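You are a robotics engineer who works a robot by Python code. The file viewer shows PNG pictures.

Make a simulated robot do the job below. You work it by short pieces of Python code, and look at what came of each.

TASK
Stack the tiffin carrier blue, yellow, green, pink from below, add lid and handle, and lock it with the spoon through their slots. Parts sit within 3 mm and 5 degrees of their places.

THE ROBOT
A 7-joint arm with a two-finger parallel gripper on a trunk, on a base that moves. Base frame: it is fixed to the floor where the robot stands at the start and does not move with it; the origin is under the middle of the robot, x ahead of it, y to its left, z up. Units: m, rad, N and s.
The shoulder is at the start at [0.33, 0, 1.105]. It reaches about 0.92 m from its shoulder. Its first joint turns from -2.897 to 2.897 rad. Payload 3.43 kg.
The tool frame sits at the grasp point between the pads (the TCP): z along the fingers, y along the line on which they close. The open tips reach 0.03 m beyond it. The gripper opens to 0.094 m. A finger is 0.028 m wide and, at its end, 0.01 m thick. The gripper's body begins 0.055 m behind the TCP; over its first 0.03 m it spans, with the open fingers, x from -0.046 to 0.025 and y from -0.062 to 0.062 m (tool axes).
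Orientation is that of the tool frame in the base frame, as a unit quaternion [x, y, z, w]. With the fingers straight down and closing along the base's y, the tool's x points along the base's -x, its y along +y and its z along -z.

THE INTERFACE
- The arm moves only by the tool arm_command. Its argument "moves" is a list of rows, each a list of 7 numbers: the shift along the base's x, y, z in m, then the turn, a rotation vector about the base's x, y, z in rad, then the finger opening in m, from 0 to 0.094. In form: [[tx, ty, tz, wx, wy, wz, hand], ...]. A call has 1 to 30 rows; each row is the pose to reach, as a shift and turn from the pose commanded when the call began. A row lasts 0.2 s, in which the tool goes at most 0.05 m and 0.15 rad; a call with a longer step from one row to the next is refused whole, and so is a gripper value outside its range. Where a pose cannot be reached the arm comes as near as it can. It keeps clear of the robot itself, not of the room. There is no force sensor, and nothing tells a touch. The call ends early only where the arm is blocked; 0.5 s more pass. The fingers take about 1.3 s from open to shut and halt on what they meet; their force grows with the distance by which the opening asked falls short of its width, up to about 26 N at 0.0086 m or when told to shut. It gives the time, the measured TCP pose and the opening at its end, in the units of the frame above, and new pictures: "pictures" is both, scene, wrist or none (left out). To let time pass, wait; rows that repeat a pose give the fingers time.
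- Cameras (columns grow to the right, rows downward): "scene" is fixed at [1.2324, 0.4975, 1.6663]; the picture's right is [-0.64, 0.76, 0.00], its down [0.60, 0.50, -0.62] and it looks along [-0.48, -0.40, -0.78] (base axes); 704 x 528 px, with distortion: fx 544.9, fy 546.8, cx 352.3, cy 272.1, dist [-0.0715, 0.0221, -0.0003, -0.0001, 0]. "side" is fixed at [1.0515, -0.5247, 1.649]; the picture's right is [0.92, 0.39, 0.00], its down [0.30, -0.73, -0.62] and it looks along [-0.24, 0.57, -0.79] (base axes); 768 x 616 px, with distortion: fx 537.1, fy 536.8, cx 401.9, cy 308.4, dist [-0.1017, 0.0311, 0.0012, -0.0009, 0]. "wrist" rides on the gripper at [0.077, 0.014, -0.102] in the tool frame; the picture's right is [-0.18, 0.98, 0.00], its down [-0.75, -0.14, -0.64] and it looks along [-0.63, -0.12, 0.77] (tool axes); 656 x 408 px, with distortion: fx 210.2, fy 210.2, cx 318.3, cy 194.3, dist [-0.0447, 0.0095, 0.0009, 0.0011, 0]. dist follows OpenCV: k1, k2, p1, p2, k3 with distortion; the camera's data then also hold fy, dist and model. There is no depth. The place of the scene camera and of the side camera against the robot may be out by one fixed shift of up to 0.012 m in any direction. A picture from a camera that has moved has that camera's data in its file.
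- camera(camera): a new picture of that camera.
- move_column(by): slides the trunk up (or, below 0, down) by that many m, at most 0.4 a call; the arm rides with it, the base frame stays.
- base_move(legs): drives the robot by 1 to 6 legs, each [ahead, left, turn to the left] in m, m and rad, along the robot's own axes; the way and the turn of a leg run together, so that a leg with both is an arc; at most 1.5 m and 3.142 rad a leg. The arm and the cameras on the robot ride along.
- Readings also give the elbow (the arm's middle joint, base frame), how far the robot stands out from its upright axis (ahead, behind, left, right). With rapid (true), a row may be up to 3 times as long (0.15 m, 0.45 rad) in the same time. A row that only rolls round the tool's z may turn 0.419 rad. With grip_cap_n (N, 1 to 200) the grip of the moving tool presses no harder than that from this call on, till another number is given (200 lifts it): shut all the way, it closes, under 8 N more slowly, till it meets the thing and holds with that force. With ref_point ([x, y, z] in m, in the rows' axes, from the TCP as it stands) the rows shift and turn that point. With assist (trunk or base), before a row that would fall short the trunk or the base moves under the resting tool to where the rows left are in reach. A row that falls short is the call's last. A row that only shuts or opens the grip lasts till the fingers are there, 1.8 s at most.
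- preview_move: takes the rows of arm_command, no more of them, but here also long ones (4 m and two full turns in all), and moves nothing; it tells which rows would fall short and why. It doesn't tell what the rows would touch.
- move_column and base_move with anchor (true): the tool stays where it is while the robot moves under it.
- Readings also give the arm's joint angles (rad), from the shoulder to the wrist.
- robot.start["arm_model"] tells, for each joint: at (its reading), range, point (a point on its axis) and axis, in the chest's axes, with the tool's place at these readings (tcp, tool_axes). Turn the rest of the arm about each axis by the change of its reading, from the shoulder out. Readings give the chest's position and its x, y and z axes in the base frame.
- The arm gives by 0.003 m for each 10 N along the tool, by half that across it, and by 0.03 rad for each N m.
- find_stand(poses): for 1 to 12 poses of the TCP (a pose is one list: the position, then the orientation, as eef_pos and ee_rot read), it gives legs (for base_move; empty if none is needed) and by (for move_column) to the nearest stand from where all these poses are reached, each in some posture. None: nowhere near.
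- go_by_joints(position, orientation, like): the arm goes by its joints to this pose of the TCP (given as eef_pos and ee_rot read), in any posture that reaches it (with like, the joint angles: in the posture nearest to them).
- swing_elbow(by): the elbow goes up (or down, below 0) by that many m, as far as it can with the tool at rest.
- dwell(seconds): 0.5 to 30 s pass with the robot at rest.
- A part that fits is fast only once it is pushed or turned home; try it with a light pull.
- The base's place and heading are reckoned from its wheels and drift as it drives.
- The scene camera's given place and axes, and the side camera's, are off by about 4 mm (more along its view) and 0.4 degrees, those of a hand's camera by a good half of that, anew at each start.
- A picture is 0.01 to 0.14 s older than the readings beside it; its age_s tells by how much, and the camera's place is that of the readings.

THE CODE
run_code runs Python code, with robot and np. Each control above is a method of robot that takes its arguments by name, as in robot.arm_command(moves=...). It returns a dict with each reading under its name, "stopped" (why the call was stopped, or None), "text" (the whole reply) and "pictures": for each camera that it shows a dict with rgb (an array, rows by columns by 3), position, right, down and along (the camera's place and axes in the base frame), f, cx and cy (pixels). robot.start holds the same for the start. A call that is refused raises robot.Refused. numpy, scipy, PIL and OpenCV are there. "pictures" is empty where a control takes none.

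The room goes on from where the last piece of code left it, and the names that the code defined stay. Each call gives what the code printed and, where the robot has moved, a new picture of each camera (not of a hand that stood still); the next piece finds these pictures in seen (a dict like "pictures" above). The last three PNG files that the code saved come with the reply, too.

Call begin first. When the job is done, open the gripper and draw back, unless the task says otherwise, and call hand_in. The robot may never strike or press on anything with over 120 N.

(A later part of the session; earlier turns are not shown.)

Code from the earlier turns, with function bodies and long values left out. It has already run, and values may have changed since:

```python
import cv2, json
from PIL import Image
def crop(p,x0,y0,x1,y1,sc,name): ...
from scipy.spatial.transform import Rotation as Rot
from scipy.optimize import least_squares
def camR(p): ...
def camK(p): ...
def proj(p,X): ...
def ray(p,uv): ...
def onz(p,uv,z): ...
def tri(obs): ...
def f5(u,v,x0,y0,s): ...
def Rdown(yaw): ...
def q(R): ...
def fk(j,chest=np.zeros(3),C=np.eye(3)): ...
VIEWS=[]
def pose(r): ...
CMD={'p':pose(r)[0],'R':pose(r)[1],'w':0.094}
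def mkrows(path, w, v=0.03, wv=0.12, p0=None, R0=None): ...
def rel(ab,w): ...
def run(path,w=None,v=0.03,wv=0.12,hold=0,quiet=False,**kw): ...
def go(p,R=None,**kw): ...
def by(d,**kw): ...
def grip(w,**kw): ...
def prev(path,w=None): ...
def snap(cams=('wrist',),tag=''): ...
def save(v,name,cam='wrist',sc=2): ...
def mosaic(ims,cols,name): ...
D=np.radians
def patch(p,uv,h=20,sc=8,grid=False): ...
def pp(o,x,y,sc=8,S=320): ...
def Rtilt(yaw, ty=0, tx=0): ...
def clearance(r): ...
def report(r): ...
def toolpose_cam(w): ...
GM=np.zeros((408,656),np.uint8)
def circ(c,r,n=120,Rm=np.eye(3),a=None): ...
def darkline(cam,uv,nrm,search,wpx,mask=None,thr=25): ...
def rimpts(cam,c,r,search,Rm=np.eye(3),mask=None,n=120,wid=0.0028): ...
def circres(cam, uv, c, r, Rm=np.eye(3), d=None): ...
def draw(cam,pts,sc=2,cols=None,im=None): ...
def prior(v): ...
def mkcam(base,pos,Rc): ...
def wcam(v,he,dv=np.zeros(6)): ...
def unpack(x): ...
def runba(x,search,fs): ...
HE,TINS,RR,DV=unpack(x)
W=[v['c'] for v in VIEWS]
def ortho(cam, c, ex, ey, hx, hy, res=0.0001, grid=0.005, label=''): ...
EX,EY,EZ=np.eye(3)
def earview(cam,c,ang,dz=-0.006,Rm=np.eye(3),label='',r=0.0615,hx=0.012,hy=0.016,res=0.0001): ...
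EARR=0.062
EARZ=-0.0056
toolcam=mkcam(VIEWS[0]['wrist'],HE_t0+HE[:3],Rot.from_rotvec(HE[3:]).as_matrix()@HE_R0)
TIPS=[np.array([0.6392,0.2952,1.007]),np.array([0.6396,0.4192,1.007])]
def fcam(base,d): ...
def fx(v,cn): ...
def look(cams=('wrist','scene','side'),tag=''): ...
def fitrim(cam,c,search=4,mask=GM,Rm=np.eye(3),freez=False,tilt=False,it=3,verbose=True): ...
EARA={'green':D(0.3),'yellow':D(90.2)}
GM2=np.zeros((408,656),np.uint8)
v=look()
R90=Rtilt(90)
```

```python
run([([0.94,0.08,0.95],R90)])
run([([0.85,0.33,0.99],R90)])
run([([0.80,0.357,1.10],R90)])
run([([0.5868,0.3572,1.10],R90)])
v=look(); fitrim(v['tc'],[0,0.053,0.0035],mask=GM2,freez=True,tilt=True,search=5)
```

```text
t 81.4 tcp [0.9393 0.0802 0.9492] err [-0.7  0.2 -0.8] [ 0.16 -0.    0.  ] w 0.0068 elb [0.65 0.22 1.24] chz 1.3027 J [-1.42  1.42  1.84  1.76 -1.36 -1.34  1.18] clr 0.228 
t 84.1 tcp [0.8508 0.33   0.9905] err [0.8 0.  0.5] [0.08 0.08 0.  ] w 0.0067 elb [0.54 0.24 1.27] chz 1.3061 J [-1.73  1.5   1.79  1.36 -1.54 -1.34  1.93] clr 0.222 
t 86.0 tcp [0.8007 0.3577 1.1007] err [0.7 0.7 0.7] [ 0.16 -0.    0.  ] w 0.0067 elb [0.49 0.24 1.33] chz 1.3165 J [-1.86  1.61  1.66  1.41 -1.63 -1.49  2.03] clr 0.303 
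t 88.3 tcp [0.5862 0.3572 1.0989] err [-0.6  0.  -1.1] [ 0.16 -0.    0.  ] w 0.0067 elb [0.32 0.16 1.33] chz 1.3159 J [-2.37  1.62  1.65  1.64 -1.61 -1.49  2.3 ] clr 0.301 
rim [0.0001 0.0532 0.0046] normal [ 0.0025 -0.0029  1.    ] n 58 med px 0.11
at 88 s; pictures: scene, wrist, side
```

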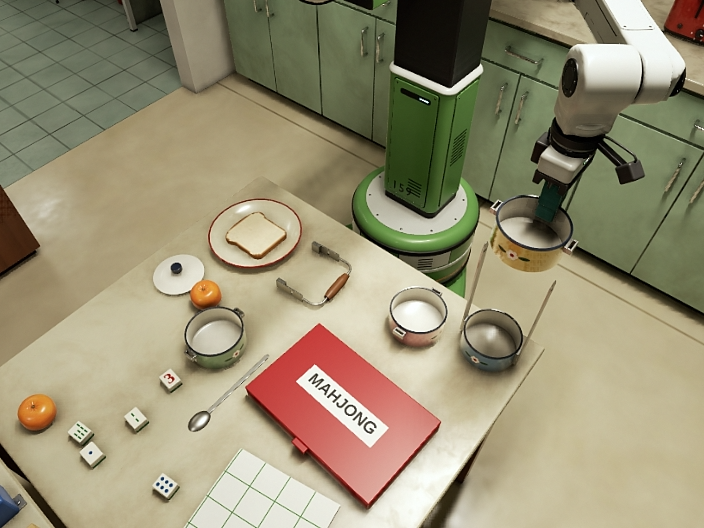

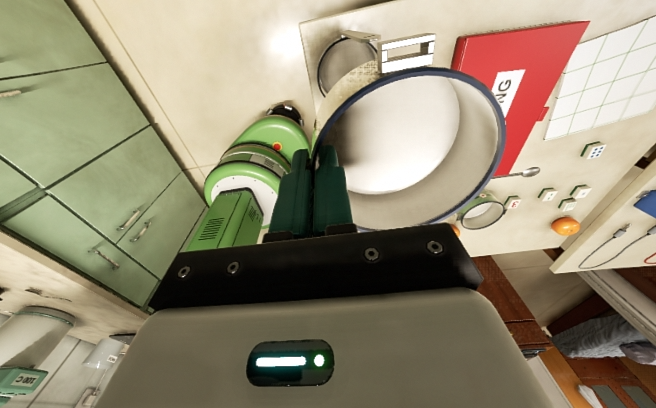

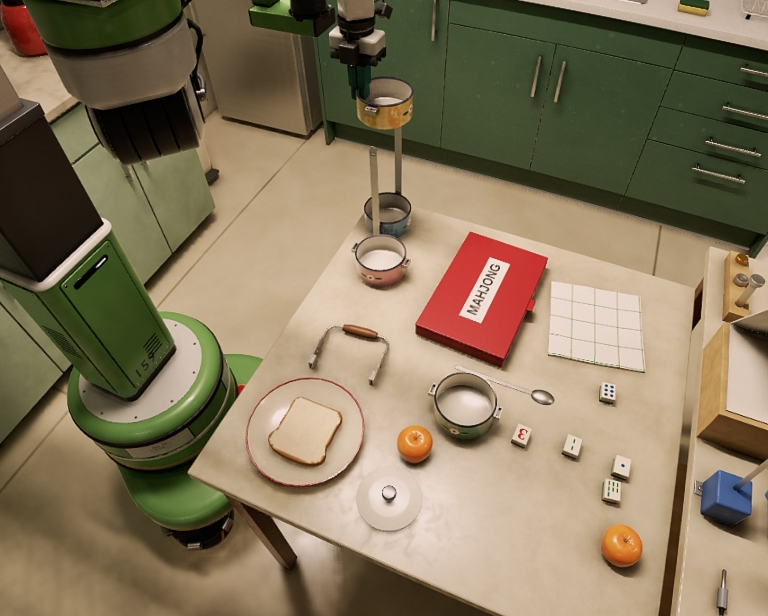

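```python
def intool(v,c,Rm=np.eye(3)):
    p,R=v['pr']; return p+R@c, R@Rm
go([0.5866,0.3572,1.05],R90,v=0.012); v1=look()
go([0.5866,0.3572,1.033],R90,v=0.008); v=look()
ct,Rt,_=fitrim(v['tc'],[0,0.053,0.0035],mask=GM2,freez=True,tilt=False,search=5)
print('tin in base',intool(v,ct)[0])
crop(v['wrist'],330,10,470,100,8,'a.png')
mosaic([patch(v['scene'],proj(v['scenec'],t)[0],24,10) for t in TIPS]+[patch(v['side'],proj(v['sidec'],t)[0],24,10) for t in TIPS],2,'b.png')
cb,_=intool(v,ct)
mosaic([earview(v['c'],cb,D(90),EARZ,r=EARR,label='ear'),ortho(v['c'],TIPS[1],EY,-EX,0.012,0.016,label='tipB'),ortho(v1['c'],TIPS[1],EY,-EX,0.012,0.016,label='tipB prev')],3,'c.png')
```

```text
t 90.0 tcp [0.5858 0.358  1.0506] err [-0.8  0.8  0.6] [0.24 0.08 0.  ] w 0.0067 elb [0.33 0.16 1.3 ] chz 1.3183 J [-2.36  1.54  1.71  1.62 -1.53 -1.43  2.3 ] clr 0.252 
t 91.3 tcp [0.5873 0.3577 1.0336] err [0.7 0.5 0.6] [ 0.16 -0.    0.  ] w 0.0067 elb [0.33 0.16 1.3 ] chz 1.3185 J [-2.35  1.53  1.74  1.61 -1.52 -1.4   2.31] clr 0.236 
rim [0.     0.0534 0.0047] normal [0. 0. 1.] n 58 med px 0.14
tin in base [0.6407 0.3574 1.0288]
at 91 s; pictures: scene, wrist, side, a.png, b.png, c.png
```

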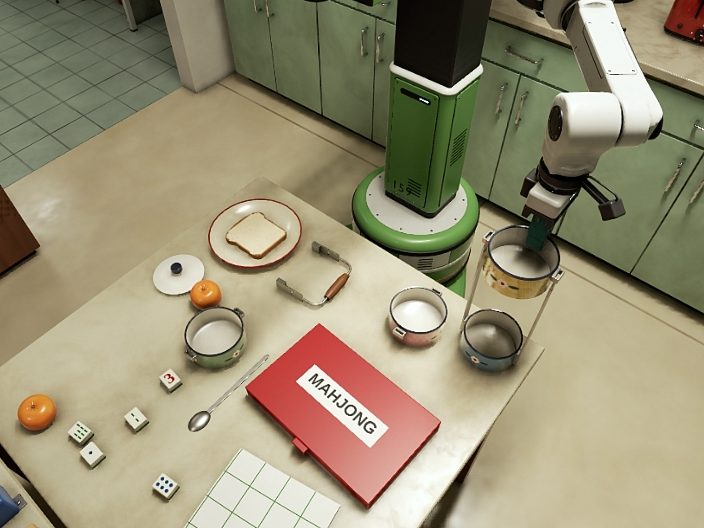

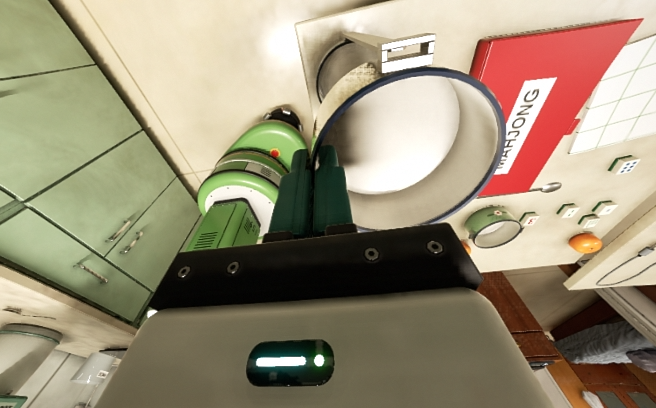

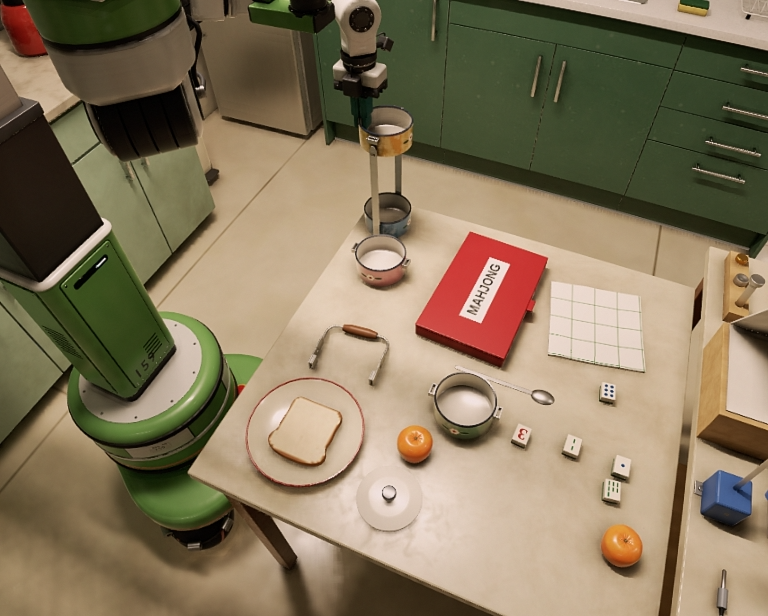

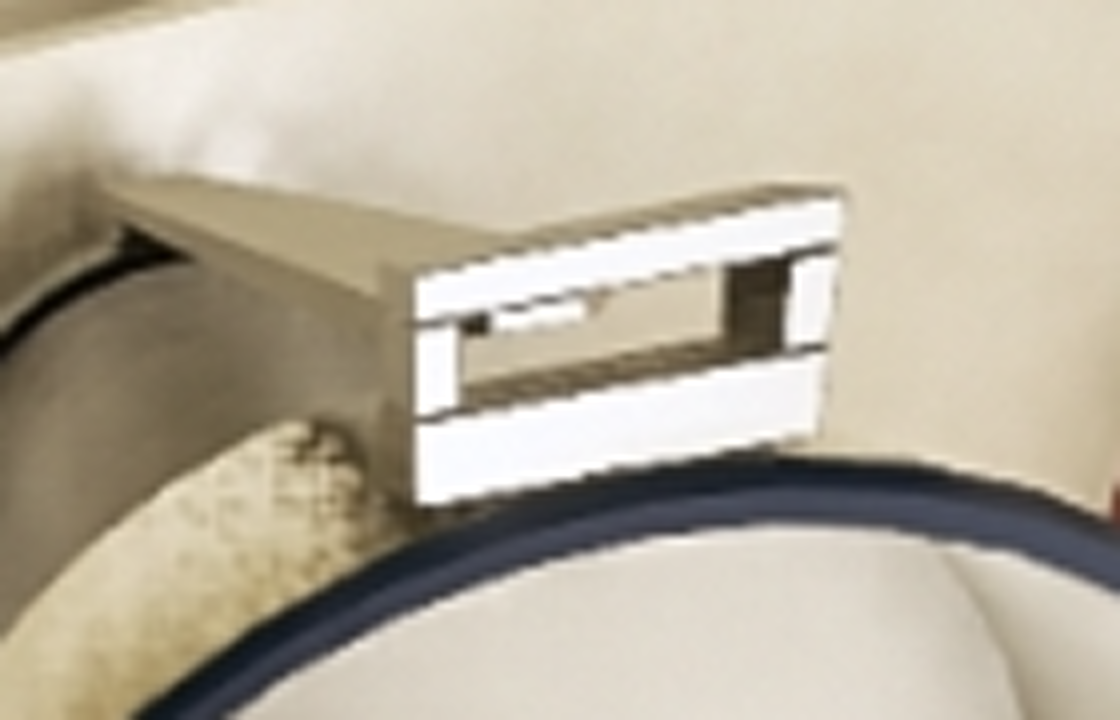

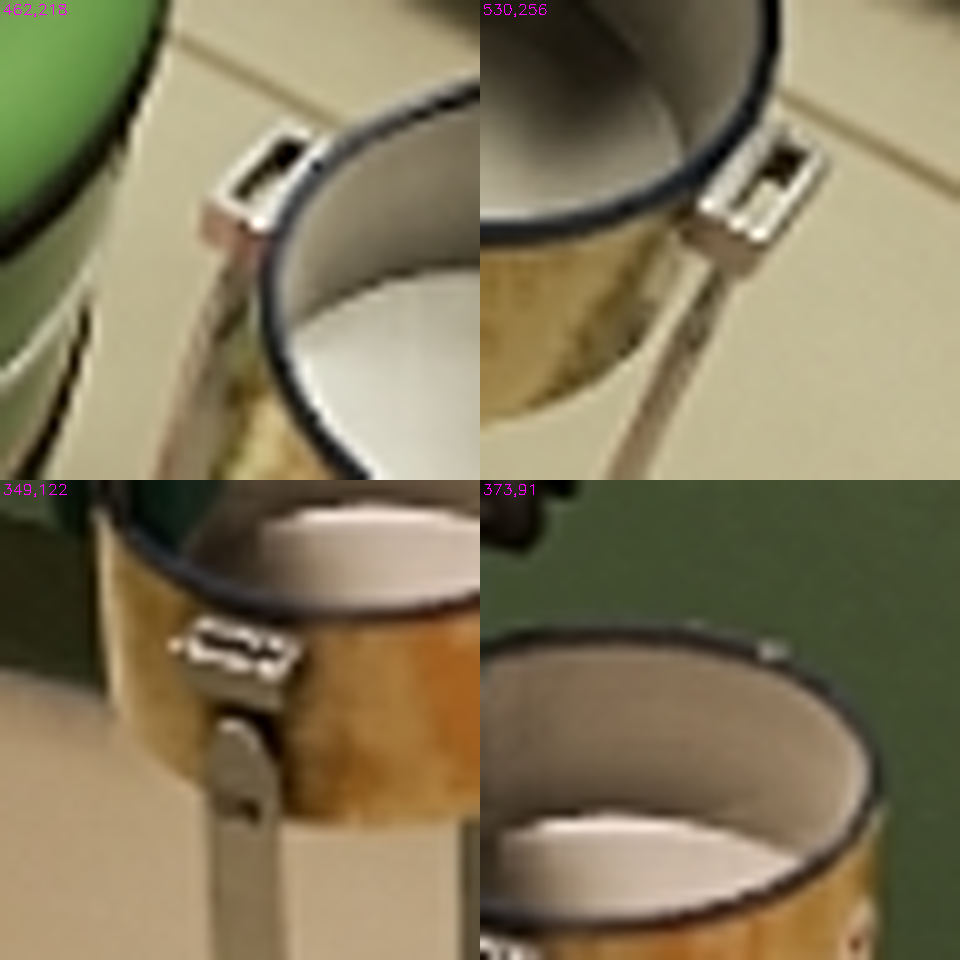

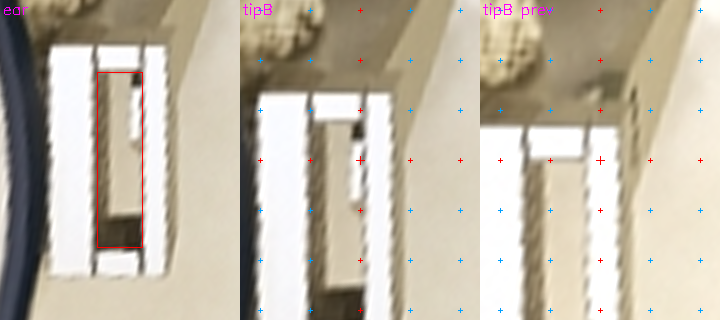

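```python
def check(name='a.png'):
    v=look()
    a=cv2.resize(v['wrist']['rgb'][10:100,330:470],None,fx=6,fy=6,interpolation=cv2.INTER_CUBIC)
    ct,Rt,_=fitrim(v['tc'],HELD,mask=GM2,freez=True,tilt=True,search=5)
    cb,Rb=intool(v,ct,Rt); print('tin in base',cb)
    ears=[cb+[0,s_*EARR,EARZ] for s_ in (-1,1)]
    b=np.vstack([patch(v['scene'],proj(v['scenec'],t)[0],17,8) for t in ears])[:540]
    c=np.vstack([patch(v['side'],proj(v['sidec'],t)[0],17,8) for t in ears])[:540]
    Image.fromarray(np.hstack([a,b,c])).save(name); return v
HELD=[0,0.053,0.004]
by([0,0,-0.008],v=0.004); v=check('a.png')
by([0,0,-0.006],v=0.003); v=check('b.png')
```

```text
t 92.5 tcp [0.5871 0.359  1.0263] err [0.5 1.8 1.3] [0.08 0.08 0.  ] w 0.0067 elb [0.33 0.16 1.29] chz 1.3185 J [-2.35  1.51  1.75  1.6  -1.5  -1.39  2.31] clr 0.228 
rim [-0.0001  0.0535  0.0053] normal [0.0023 0.0108 0.9999] n 58 med px 0.11
tin in base [0.6406 0.3581 1.02  ]
t 94.0 tcp [0.5864 0.3575 1.0191] err [-0.2  0.3  0.1] [0.08 0.08 0.  ] w 0.0067 elb [0.33 0.16 1.29] chz 1.3185 J [-2.35  1.5   1.76  1.6  -1.5  -1.39  2.31] clr 0.223 
rim [-0.0002  0.0537  0.0057] normal [-0.001   0.014   0.9999] n 58 med px 0.13
tin in base [0.6402 0.3574 1.0134]
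at 94 s; pictures: scene, wrist, side, a.png, b.png
```

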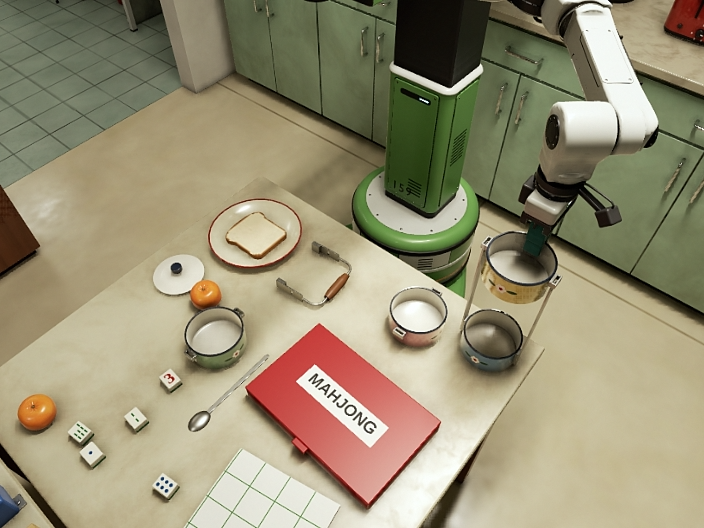

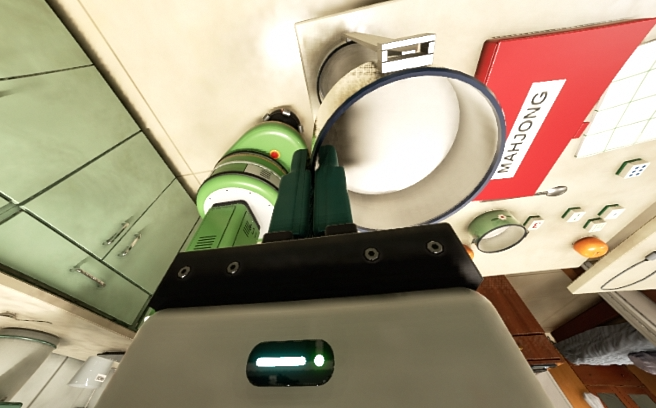

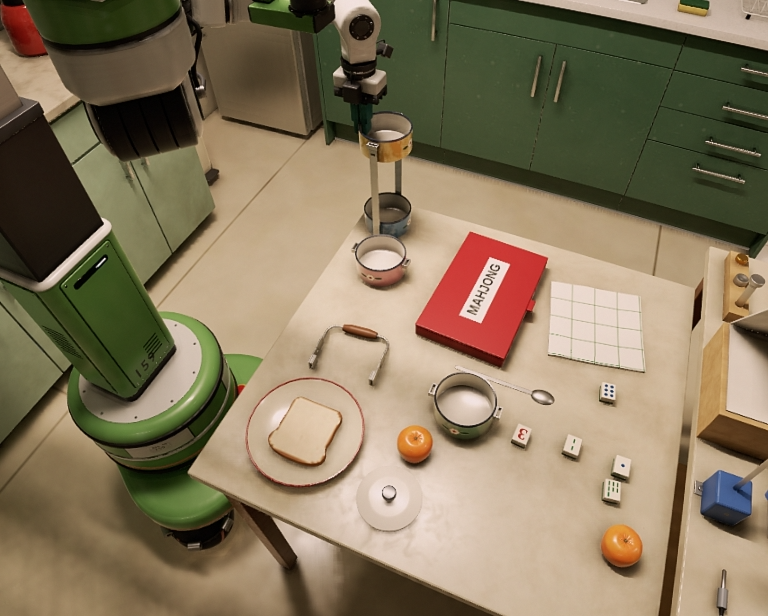

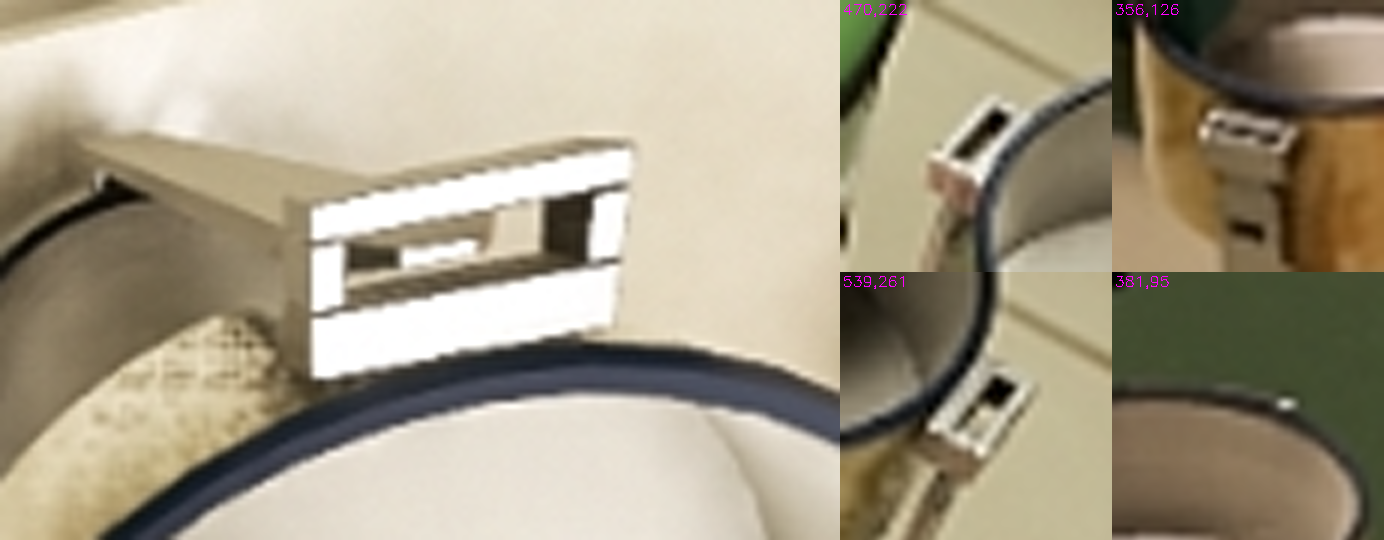

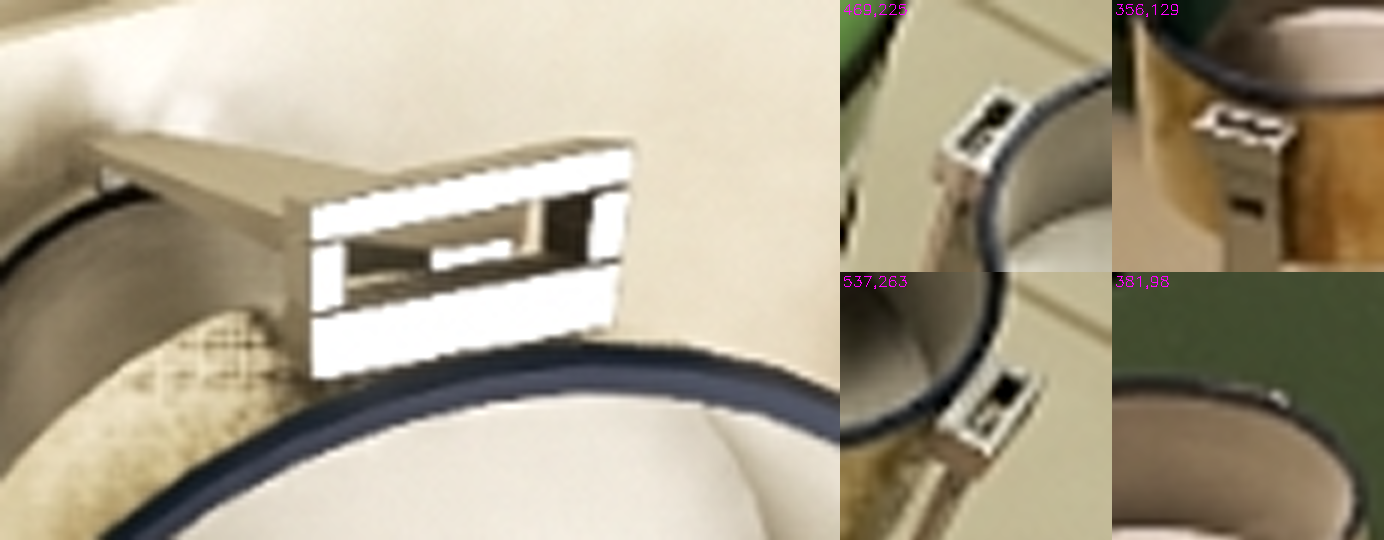

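```python
def bluepos(v):
    return fitrim(v['scenec'],TINS['blue'],mask=None,search=3)[0]
bluepos(v)
go([0.5864,0.3567,0.995],R90,v=0.005); v=check('a.png'); bluepos(v)
go([0.5864,0.3567,0.94],R90,v=0.008); v=check('b.png'); bluepos(v)
cb=intool(v,np.array([0,0.053,0.0036]))[0]
im=draw(v['scenec'],[proj(v['scenec'],circ(cb+[0,0,dz],r_,60)) for dz,r_ in ((0,RR),(-0.05,0.055),(-0.056,0.05))],8)
Image.fromarray(im[1900:3100,3500:4700]).save('c.png')
```

```text
rim [0.6392 0.3573 0.7954] normal [0. 0. 1.] n 103 med px 0.07
t 95.6 tcp [0.5857 0.3575 0.9956] err [-0.7  0.8  0.6] [0.08 0.08 0.  ] w 0.0067 elb [0.33 0.16 1.27] chz 1.3185 J [-2.35  1.47  1.78  1.58 -1.46 -1.36  2.31] clr 0.200 
rim [0.0004 0.0525 0.0033] normal [ 0.0109 -0.011   0.9999] n 58 med px 0.14
tin in base [0.6388 0.3572 0.9918]
rim [0.6392 0.3578 0.7954] normal [0. 0. 1.] n 106 med px 0.09
t 97.8 tcp [0.5859 0.3589 0.9383] err [-0.5  2.2 -1.7] [0.08 0.08 0.  ] w 0.0067 elb [0.34 0.16 1.24] chz 1.3174 J [-2.33  1.39  1.84  1.52 -1.4  -1.29  2.33] clr 0.153 
rim [ 0.0016  0.0512 -0.0003] normal [ 0.0318 -0.0455  0.9985] n 41 med px 0.12
tin in base [0.6379 0.3588 0.9396]
rim [0.6387 0.3576 0.7954] normal [0. 0. 1.] n 78 med px 0.10
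at 98 s; pictures: scene, wrist, side, a.png, b.png, c.png
```

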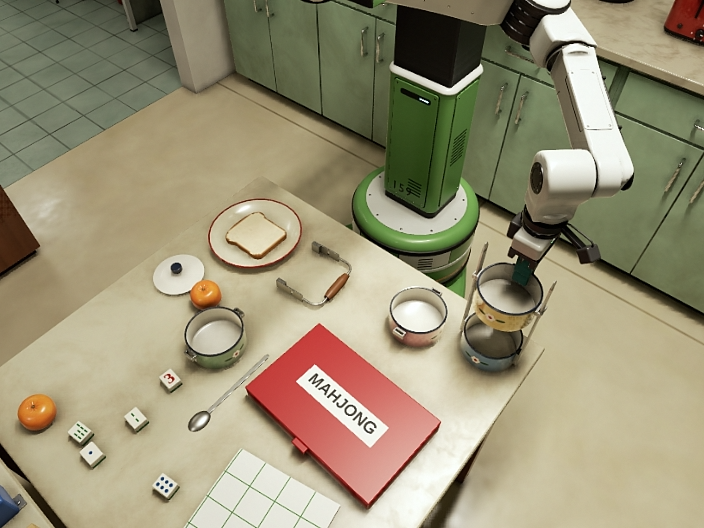

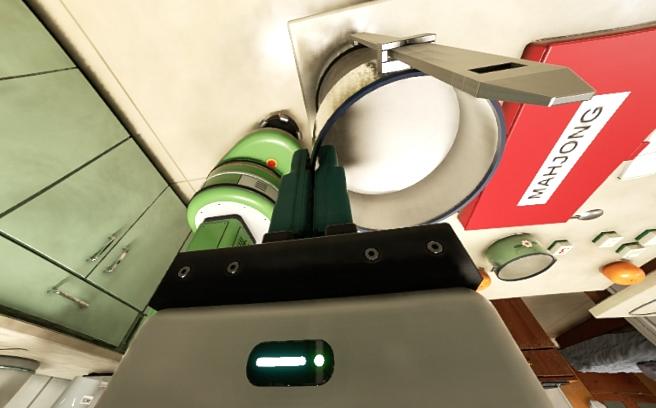

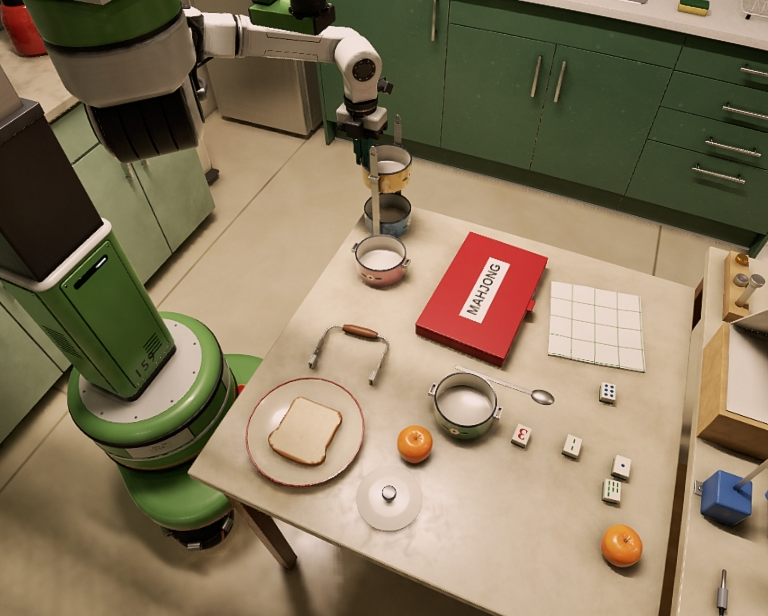

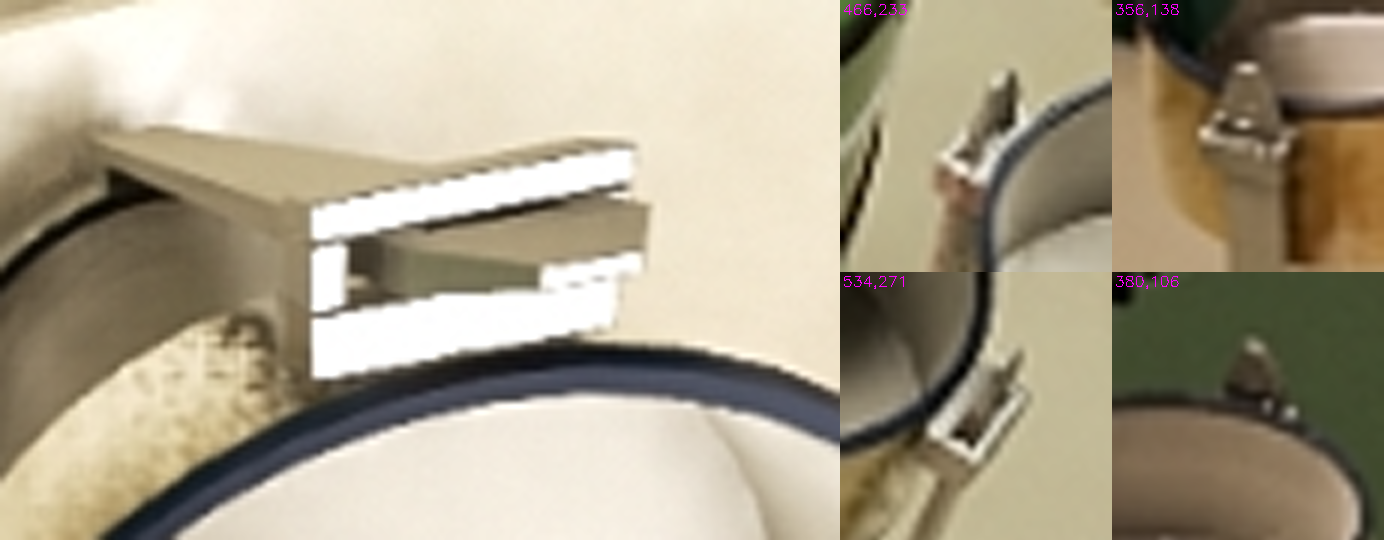

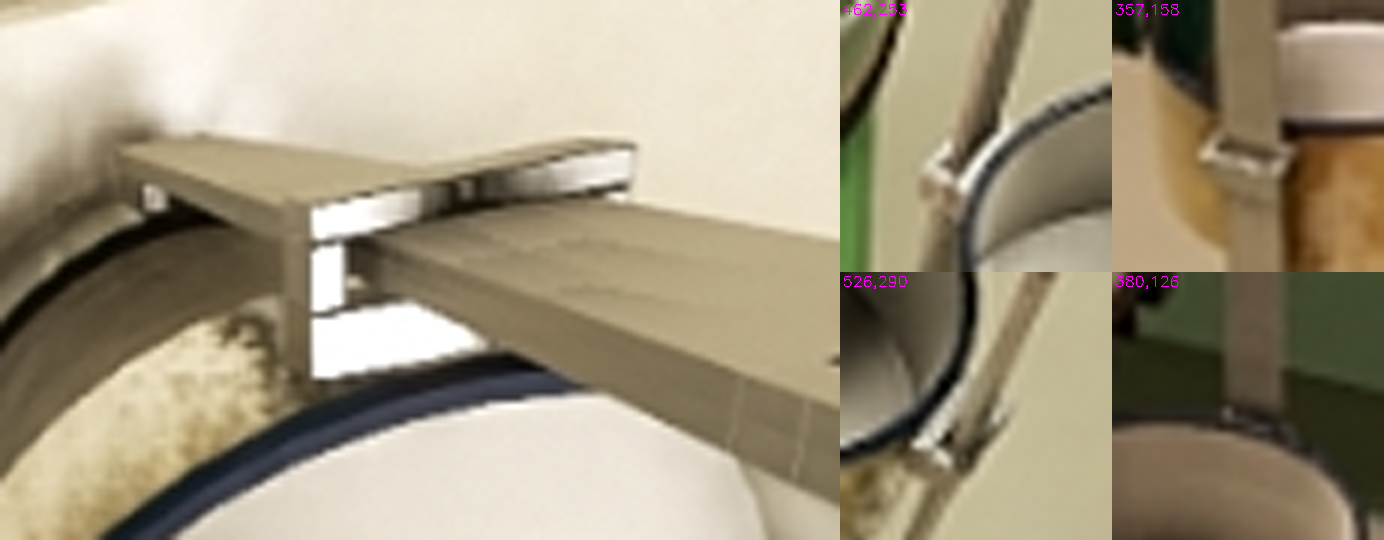

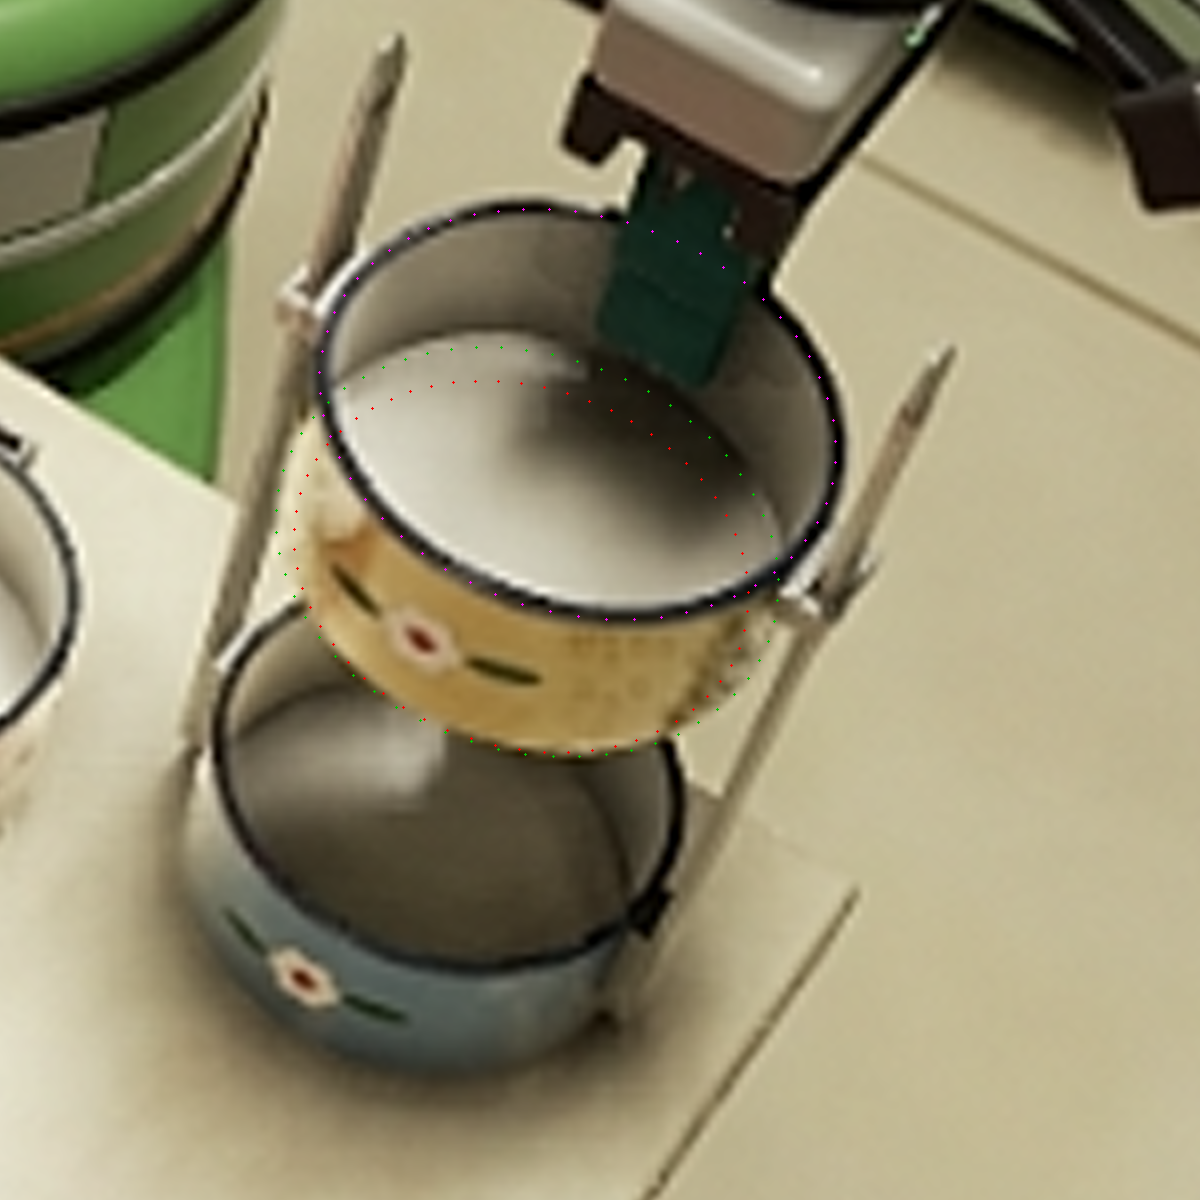

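```python
vclose=v
# place the rail relative to the camera through the ear: outer face 1.2 mm outside the ear slot's centre
cb,Rb=intool(v,np.array([0,0.053,0.0036]))
Image.fromarray(ortho(v['c'],[cb[0],cb[1]+0.062+0.0009,0.995],EX,EZ,0.015,0.025,res=0.00005,grid=0.005)).save('c.png')
go([0.5864,0.3564,0.895],R90,v=0.008); v=check('a.png')
go([0.5864,0.3564,0.862],R90,v=0.006); v=check('b.png')
```

```text
t 99.6 tcp [0.5855 0.3569 0.8964] err [-0.9  0.5  1.4] [0.08 0.08 0.  ] w 0.0067 elb [0.35 0.16 1.21] chz 1.3175 J [-2.31  1.32  1.88  1.45 -1.35 -1.24  2.35] clr 0.118 
rim [-0.      0.0531  0.0046] normal [0.0035 0.0074 1.    ] n 44 med px 0.11
tin in base [0.6399 0.3566 0.8915]
t 101.7 tcp [0.5864 0.3578 0.862 ] err [0.  1.4 0. ] [ 0.16 -0.    0.  ] w 0.0067 elb [0.36 0.16 1.2 ] chz 1.3176 J [-2.29  1.27  1.91  1.39 -1.32 -1.19  2.38] clr 0.094 
rim [-0.0003  0.0535  0.0057] normal [0.001  0.0217 0.9998] n 46 med px 0.08
tin in base [0.6405 0.3568 0.8567]
at 102 s; pictures: scene, wrist, side, c.png, a.png, b.png
```

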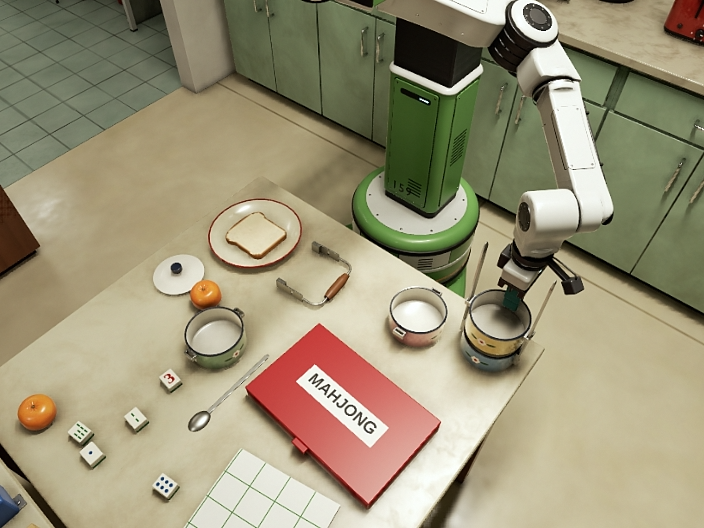

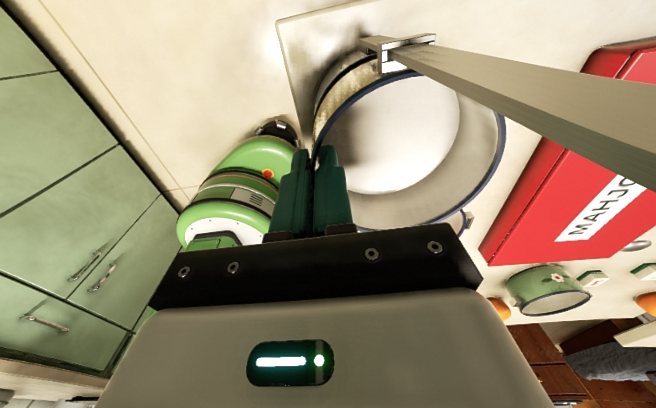

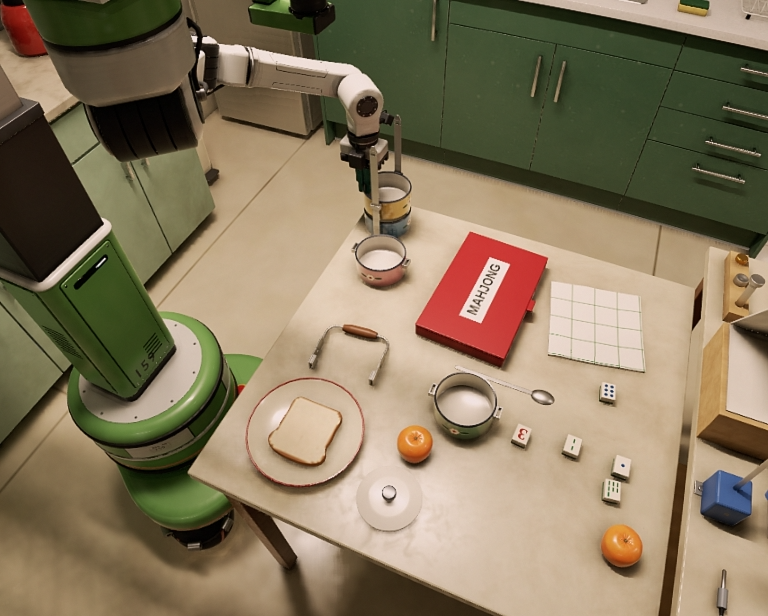

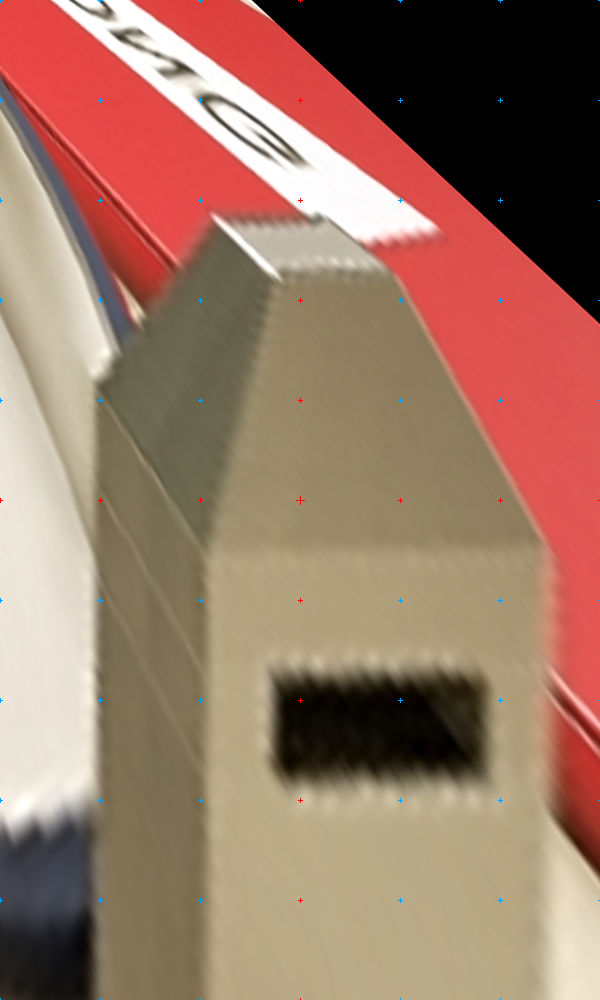

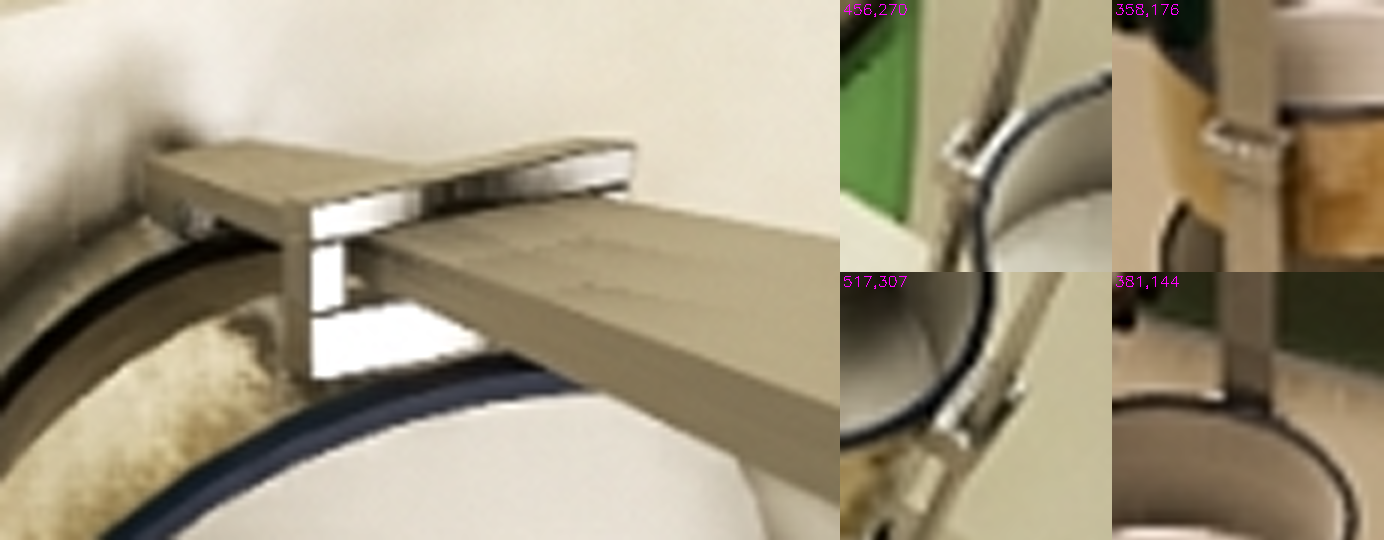

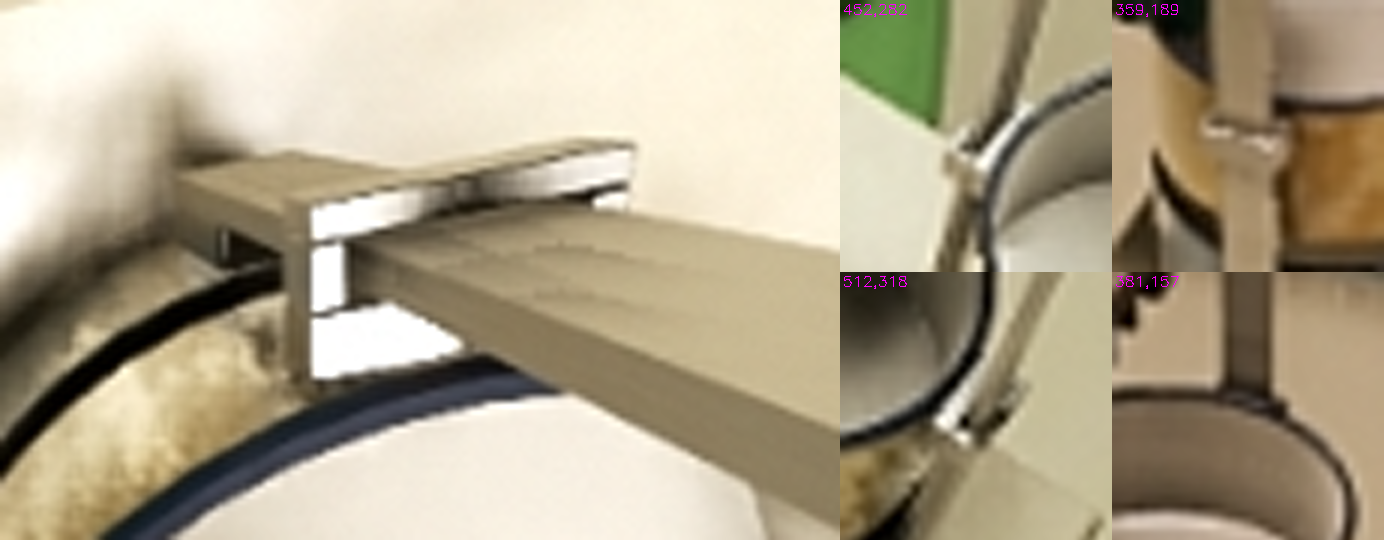

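```python
def shift(a,b,box):
    x0,y0,x1,y1=box
    def g(im):
        im=cv2.GaussianBlur(im[...,0].astype(np.float32),(0,0),0.8); return im
    A_=g(a['wrist']['rgb'])[y0:y1,x0:x1]; B_=g(b['wrist']['rgb'])[y0-6:y1+6,x0-6:x1+6]
    M=np.array([[1,0,6],[0,1,6]],np.float32)
    try:
        cc,M=cv2.findTransformECC(A_,B_,M,cv2.MOTION_TRANSLATION,(3,60,1e-5),None,1); return np.round([M[0,2]-6,M[1,2]-6,cc],2)
    except cv2.error: return None
def status(v,ref,c):
    cc=fitrim(v['scenec'],c,mask=None,search=3,verbose=False)[0]
    c2=fitrim(v['sidec'],c,mask=None,search=3,verbose=False)[0]
    print('   cmd z %.4f'%CMD['p'][2],'ear shift',shift(ref,v,(376,52,392,82)),'rim shifts',shift(ref,v,(475,150,510,200)),shift(ref,v,(320,95,350,130)),'scene',cc,'side',c2)
go([0.5864,0.3557,0.862],R90); ref=look()
for z in (0.859,0.856,0.854,0.852):
    go([0.5864,0.3557,z],R90,v=0.002); v=look(); status(v,ref,[0.6395,0.3572,z-0.0036])
```

```text
t 102.0 tcp [0.5869 0.3569 0.8627] err [0.5 1.2 0.7] [0.24 0.08 0.16] w 0.0067 elb [0.36 0.16 1.2 ] chz 1.3176 J [-2.29  1.27  1.91  1.39 -1.32 -1.19  2.37] clr 0.093 
t 102.7 tcp [0.5843 0.3569 0.8592] err [-2.1  1.2  0.2] [ 0.16 -0.    0.16] w 0.0067 elb [0.36 0.16 1.2 ] chz 1.3176 J [-2.29  1.27  1.92  1.38 -1.32 -1.19  2.38] clr 0.093 
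   cmd z 0.8590 ear shift [-0.2   0.05  0.99] rim shifts [ 0.29 -0.15  0.99] [0.04 0.02 1.  ] scene [0.6387 0.3567 0.8554] side [0.6384 0.3562 0.8554]
t 103.6 tcp [0.586  0.3564 0.8559] err [-0.4  0.7 -0.1] [0.08 0.08 0.  ] w 0.0067 elb [0.36 0.15 1.2 ] chz 1.3176 J [-2.29  1.26  1.92  1.38 -1.31 -1.18  2.38] clr 0.090 
   cmd z 0.8560 ear shift [-0.15 -0.04  1.  ] rim shifts [ 0.19 -0.09  0.98] [ 0.06 -0.06  0.99] scene [0.6391 0.3564 0.8524] side [0.6388 0.3561 0.8524]
t 104.3 tcp [0.5868 0.3568 0.855 ] err [0.4 1.1 1. ] [0.24 0.08 0.  ] w 0.0067 elb [0.36 0.16 1.19] chz 1.3176 J [-2.29  1.26  1.92  1.37 -1.31 -1.18  2.38] clr 0.090 
   cmd z 0.8540 ear shift [-0.18  0.02  0.99] rim shifts [ 0.04 -0.    0.98] [-0.03  0.08  0.99] scene [0.6388 0.3568 0.8504] side [0.6385 0.3567 0.8504]
t 104.8 tcp [0.5868 0.357  0.8529] err [0.4 1.3 0.9] [0.24 0.08 0.16] w 0.0067 elb [0.36 0.16 1.19] chz 1.3176 J [-2.29  1.26  1.92  1.37 -1.31 -1.18  2.38] clr 0.088 
   cmd z 0.8520 ear shift [-0.1   0.02  1.  ] rim shifts [ 0.12 -0.05  0.97] [0.16 0.06 0.98] scene [0.639  0.3566 0.8484] side [0.6389 0.3565 0.8484]
at 105 s; pictures: scene, wrist, side
```

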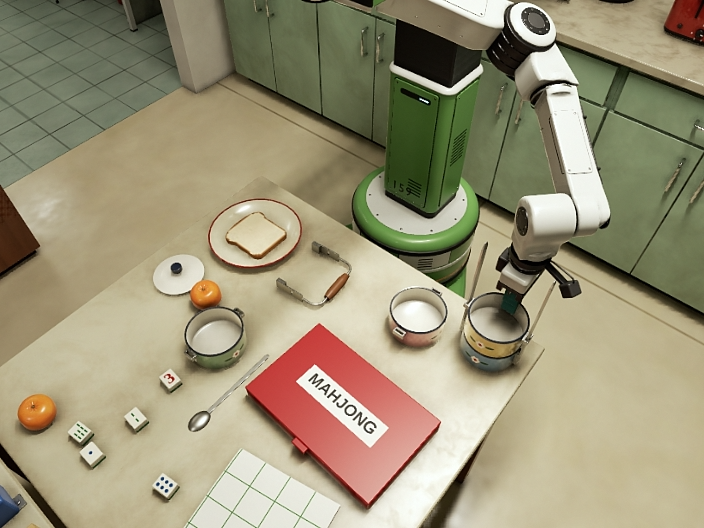

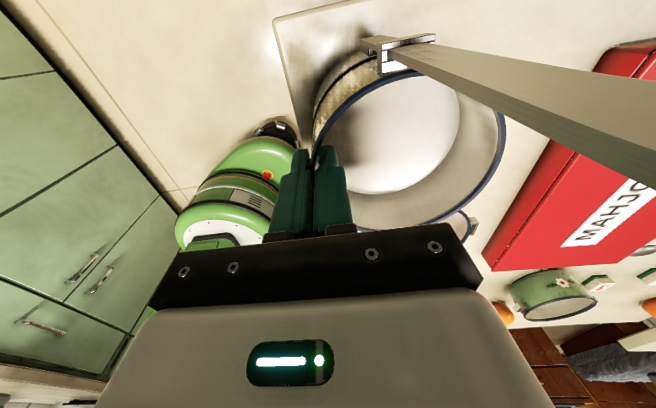

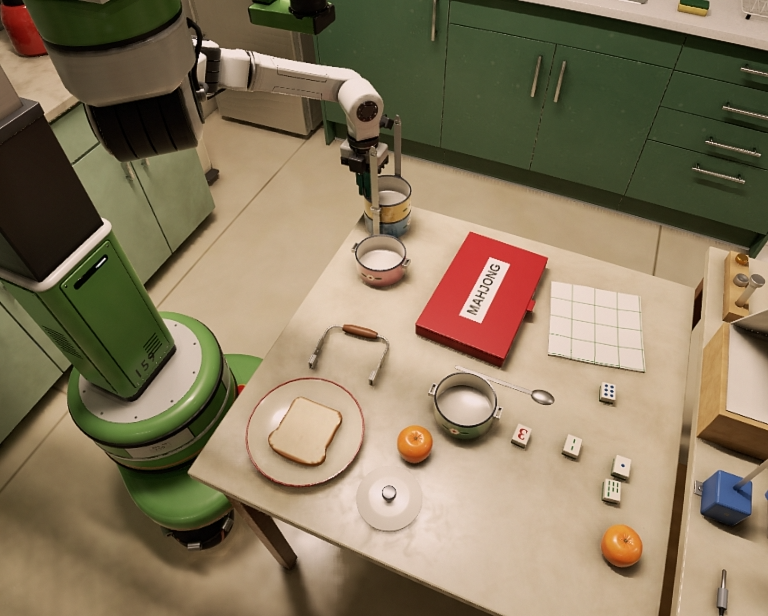

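```python
def fitrim2(cams,c,search=3,tilt=True,r=None):
    c=np.array(c,float); p=np.zeros(5); r=RR if r is None else r
    def un(p): return c+p[:3], (Rot.from_rotvec([p[3],p[4],0]).as_matrix() if tilt else np.eye(3))
    for k in range(3):
        cc,R_=un(p); ds=[]
        for cam in cams:
            pts=rimpts(cam,cc,r,search if k==0 else 1.5,Rm=R_,mask=GM if cam['f']<300 else None); ds.append(ray(cam,pts[:,:2]) if len(pts) else np.zeros((0,3)))
        def res(p):
            cc,R_=un(p); return np.concatenate([circres(cam,None,cc,r,R_,d=d)/0.2 for cam,d in zip(cams,ds)]+[p*1e-2])
        o=least_squares(res,p,loss='cauchy',x_scale=1e-3); p=o.x
    return un(p)[0],np.round(np.degrees(p[3:]),2),[len(d) for d in ds]
def status(v,ref,c):
    print('   cmd z %.4f'%CMD['p'][2],'ear',shift(ref,v,(376,52,392,82)),'rim',shift(ref,v,(475,150,510,200)),'fit',fitrim2([v['scenec'],v['sidec']],c))
for vv in VIEWS[-5:]: print(vv['cp'][2],fitrim2([vv['scenec'],vv['sidec']],[0.639,0.3566,vv['cp'][2]-0.0036]))
for z in (0.8505,0.849):
    go([0.5866,0.3559,z],R90,v=0.002); v=look(); status(v,ref,[0.6395,0.3572,z-0.0036])
```

```text
0.862 (array([0.6392, 0.3572, 0.8577]), array([-0.1 , -0.14]), [108, 75])
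0.859 (array([0.6383, 0.3567, 0.8549]), array([-0.08, -0.22]), [107, 77])
0.856 (array([0.6389, 0.3563, 0.8521]), array([ 0.  , -0.25]), [107, 77])
0.854 (array([0.6386, 0.3567, 0.8503]), array([-0.05, -0.25]), [107, 77])
0.852 (array([0.6389, 0.3566, 0.8482]), array([-0.09, -0.3 ]), [107, 77])
t 105.3 tcp [0.5867 0.3571 0.8526] err [0.1 1.2 2.1] [0.08 0.08 0.  ] w 0.0067 elb [0.36 0.16 1.19] chz 1.3177 J [-2.29  1.26  1.92  1.37 -1.31 -1.18  2.38] clr 0.088 
   cmd z 0.8505 ear [-0.11  0.01  1.  ] rim [0.05 0.01 0.97] fit (array([0.6391, 0.3565, 0.8473]), array([-0.11, -0.32]), [107, 78])
t 105.8 tcp [0.5867 0.3571 0.8526] err [0.1 1.2 3.6] [ 0.16 -0.    0.  ] w 0.0067 elb [0.36 0.16 1.19] chz 1.3177 J [-2.29  1.26  1.92  1.37 -1.31 -1.18  2.38] clr 0.088 
   cmd z 0.8490 ear [-0.09  0.03  1.  ] rim [ 0.06 -0.02  0.97] fit (array([0.6391, 0.3565, 0.8473]), array([-0.1 , -0.33]), [107, 78])
at 106 s; pictures: scene, wrist, side
```

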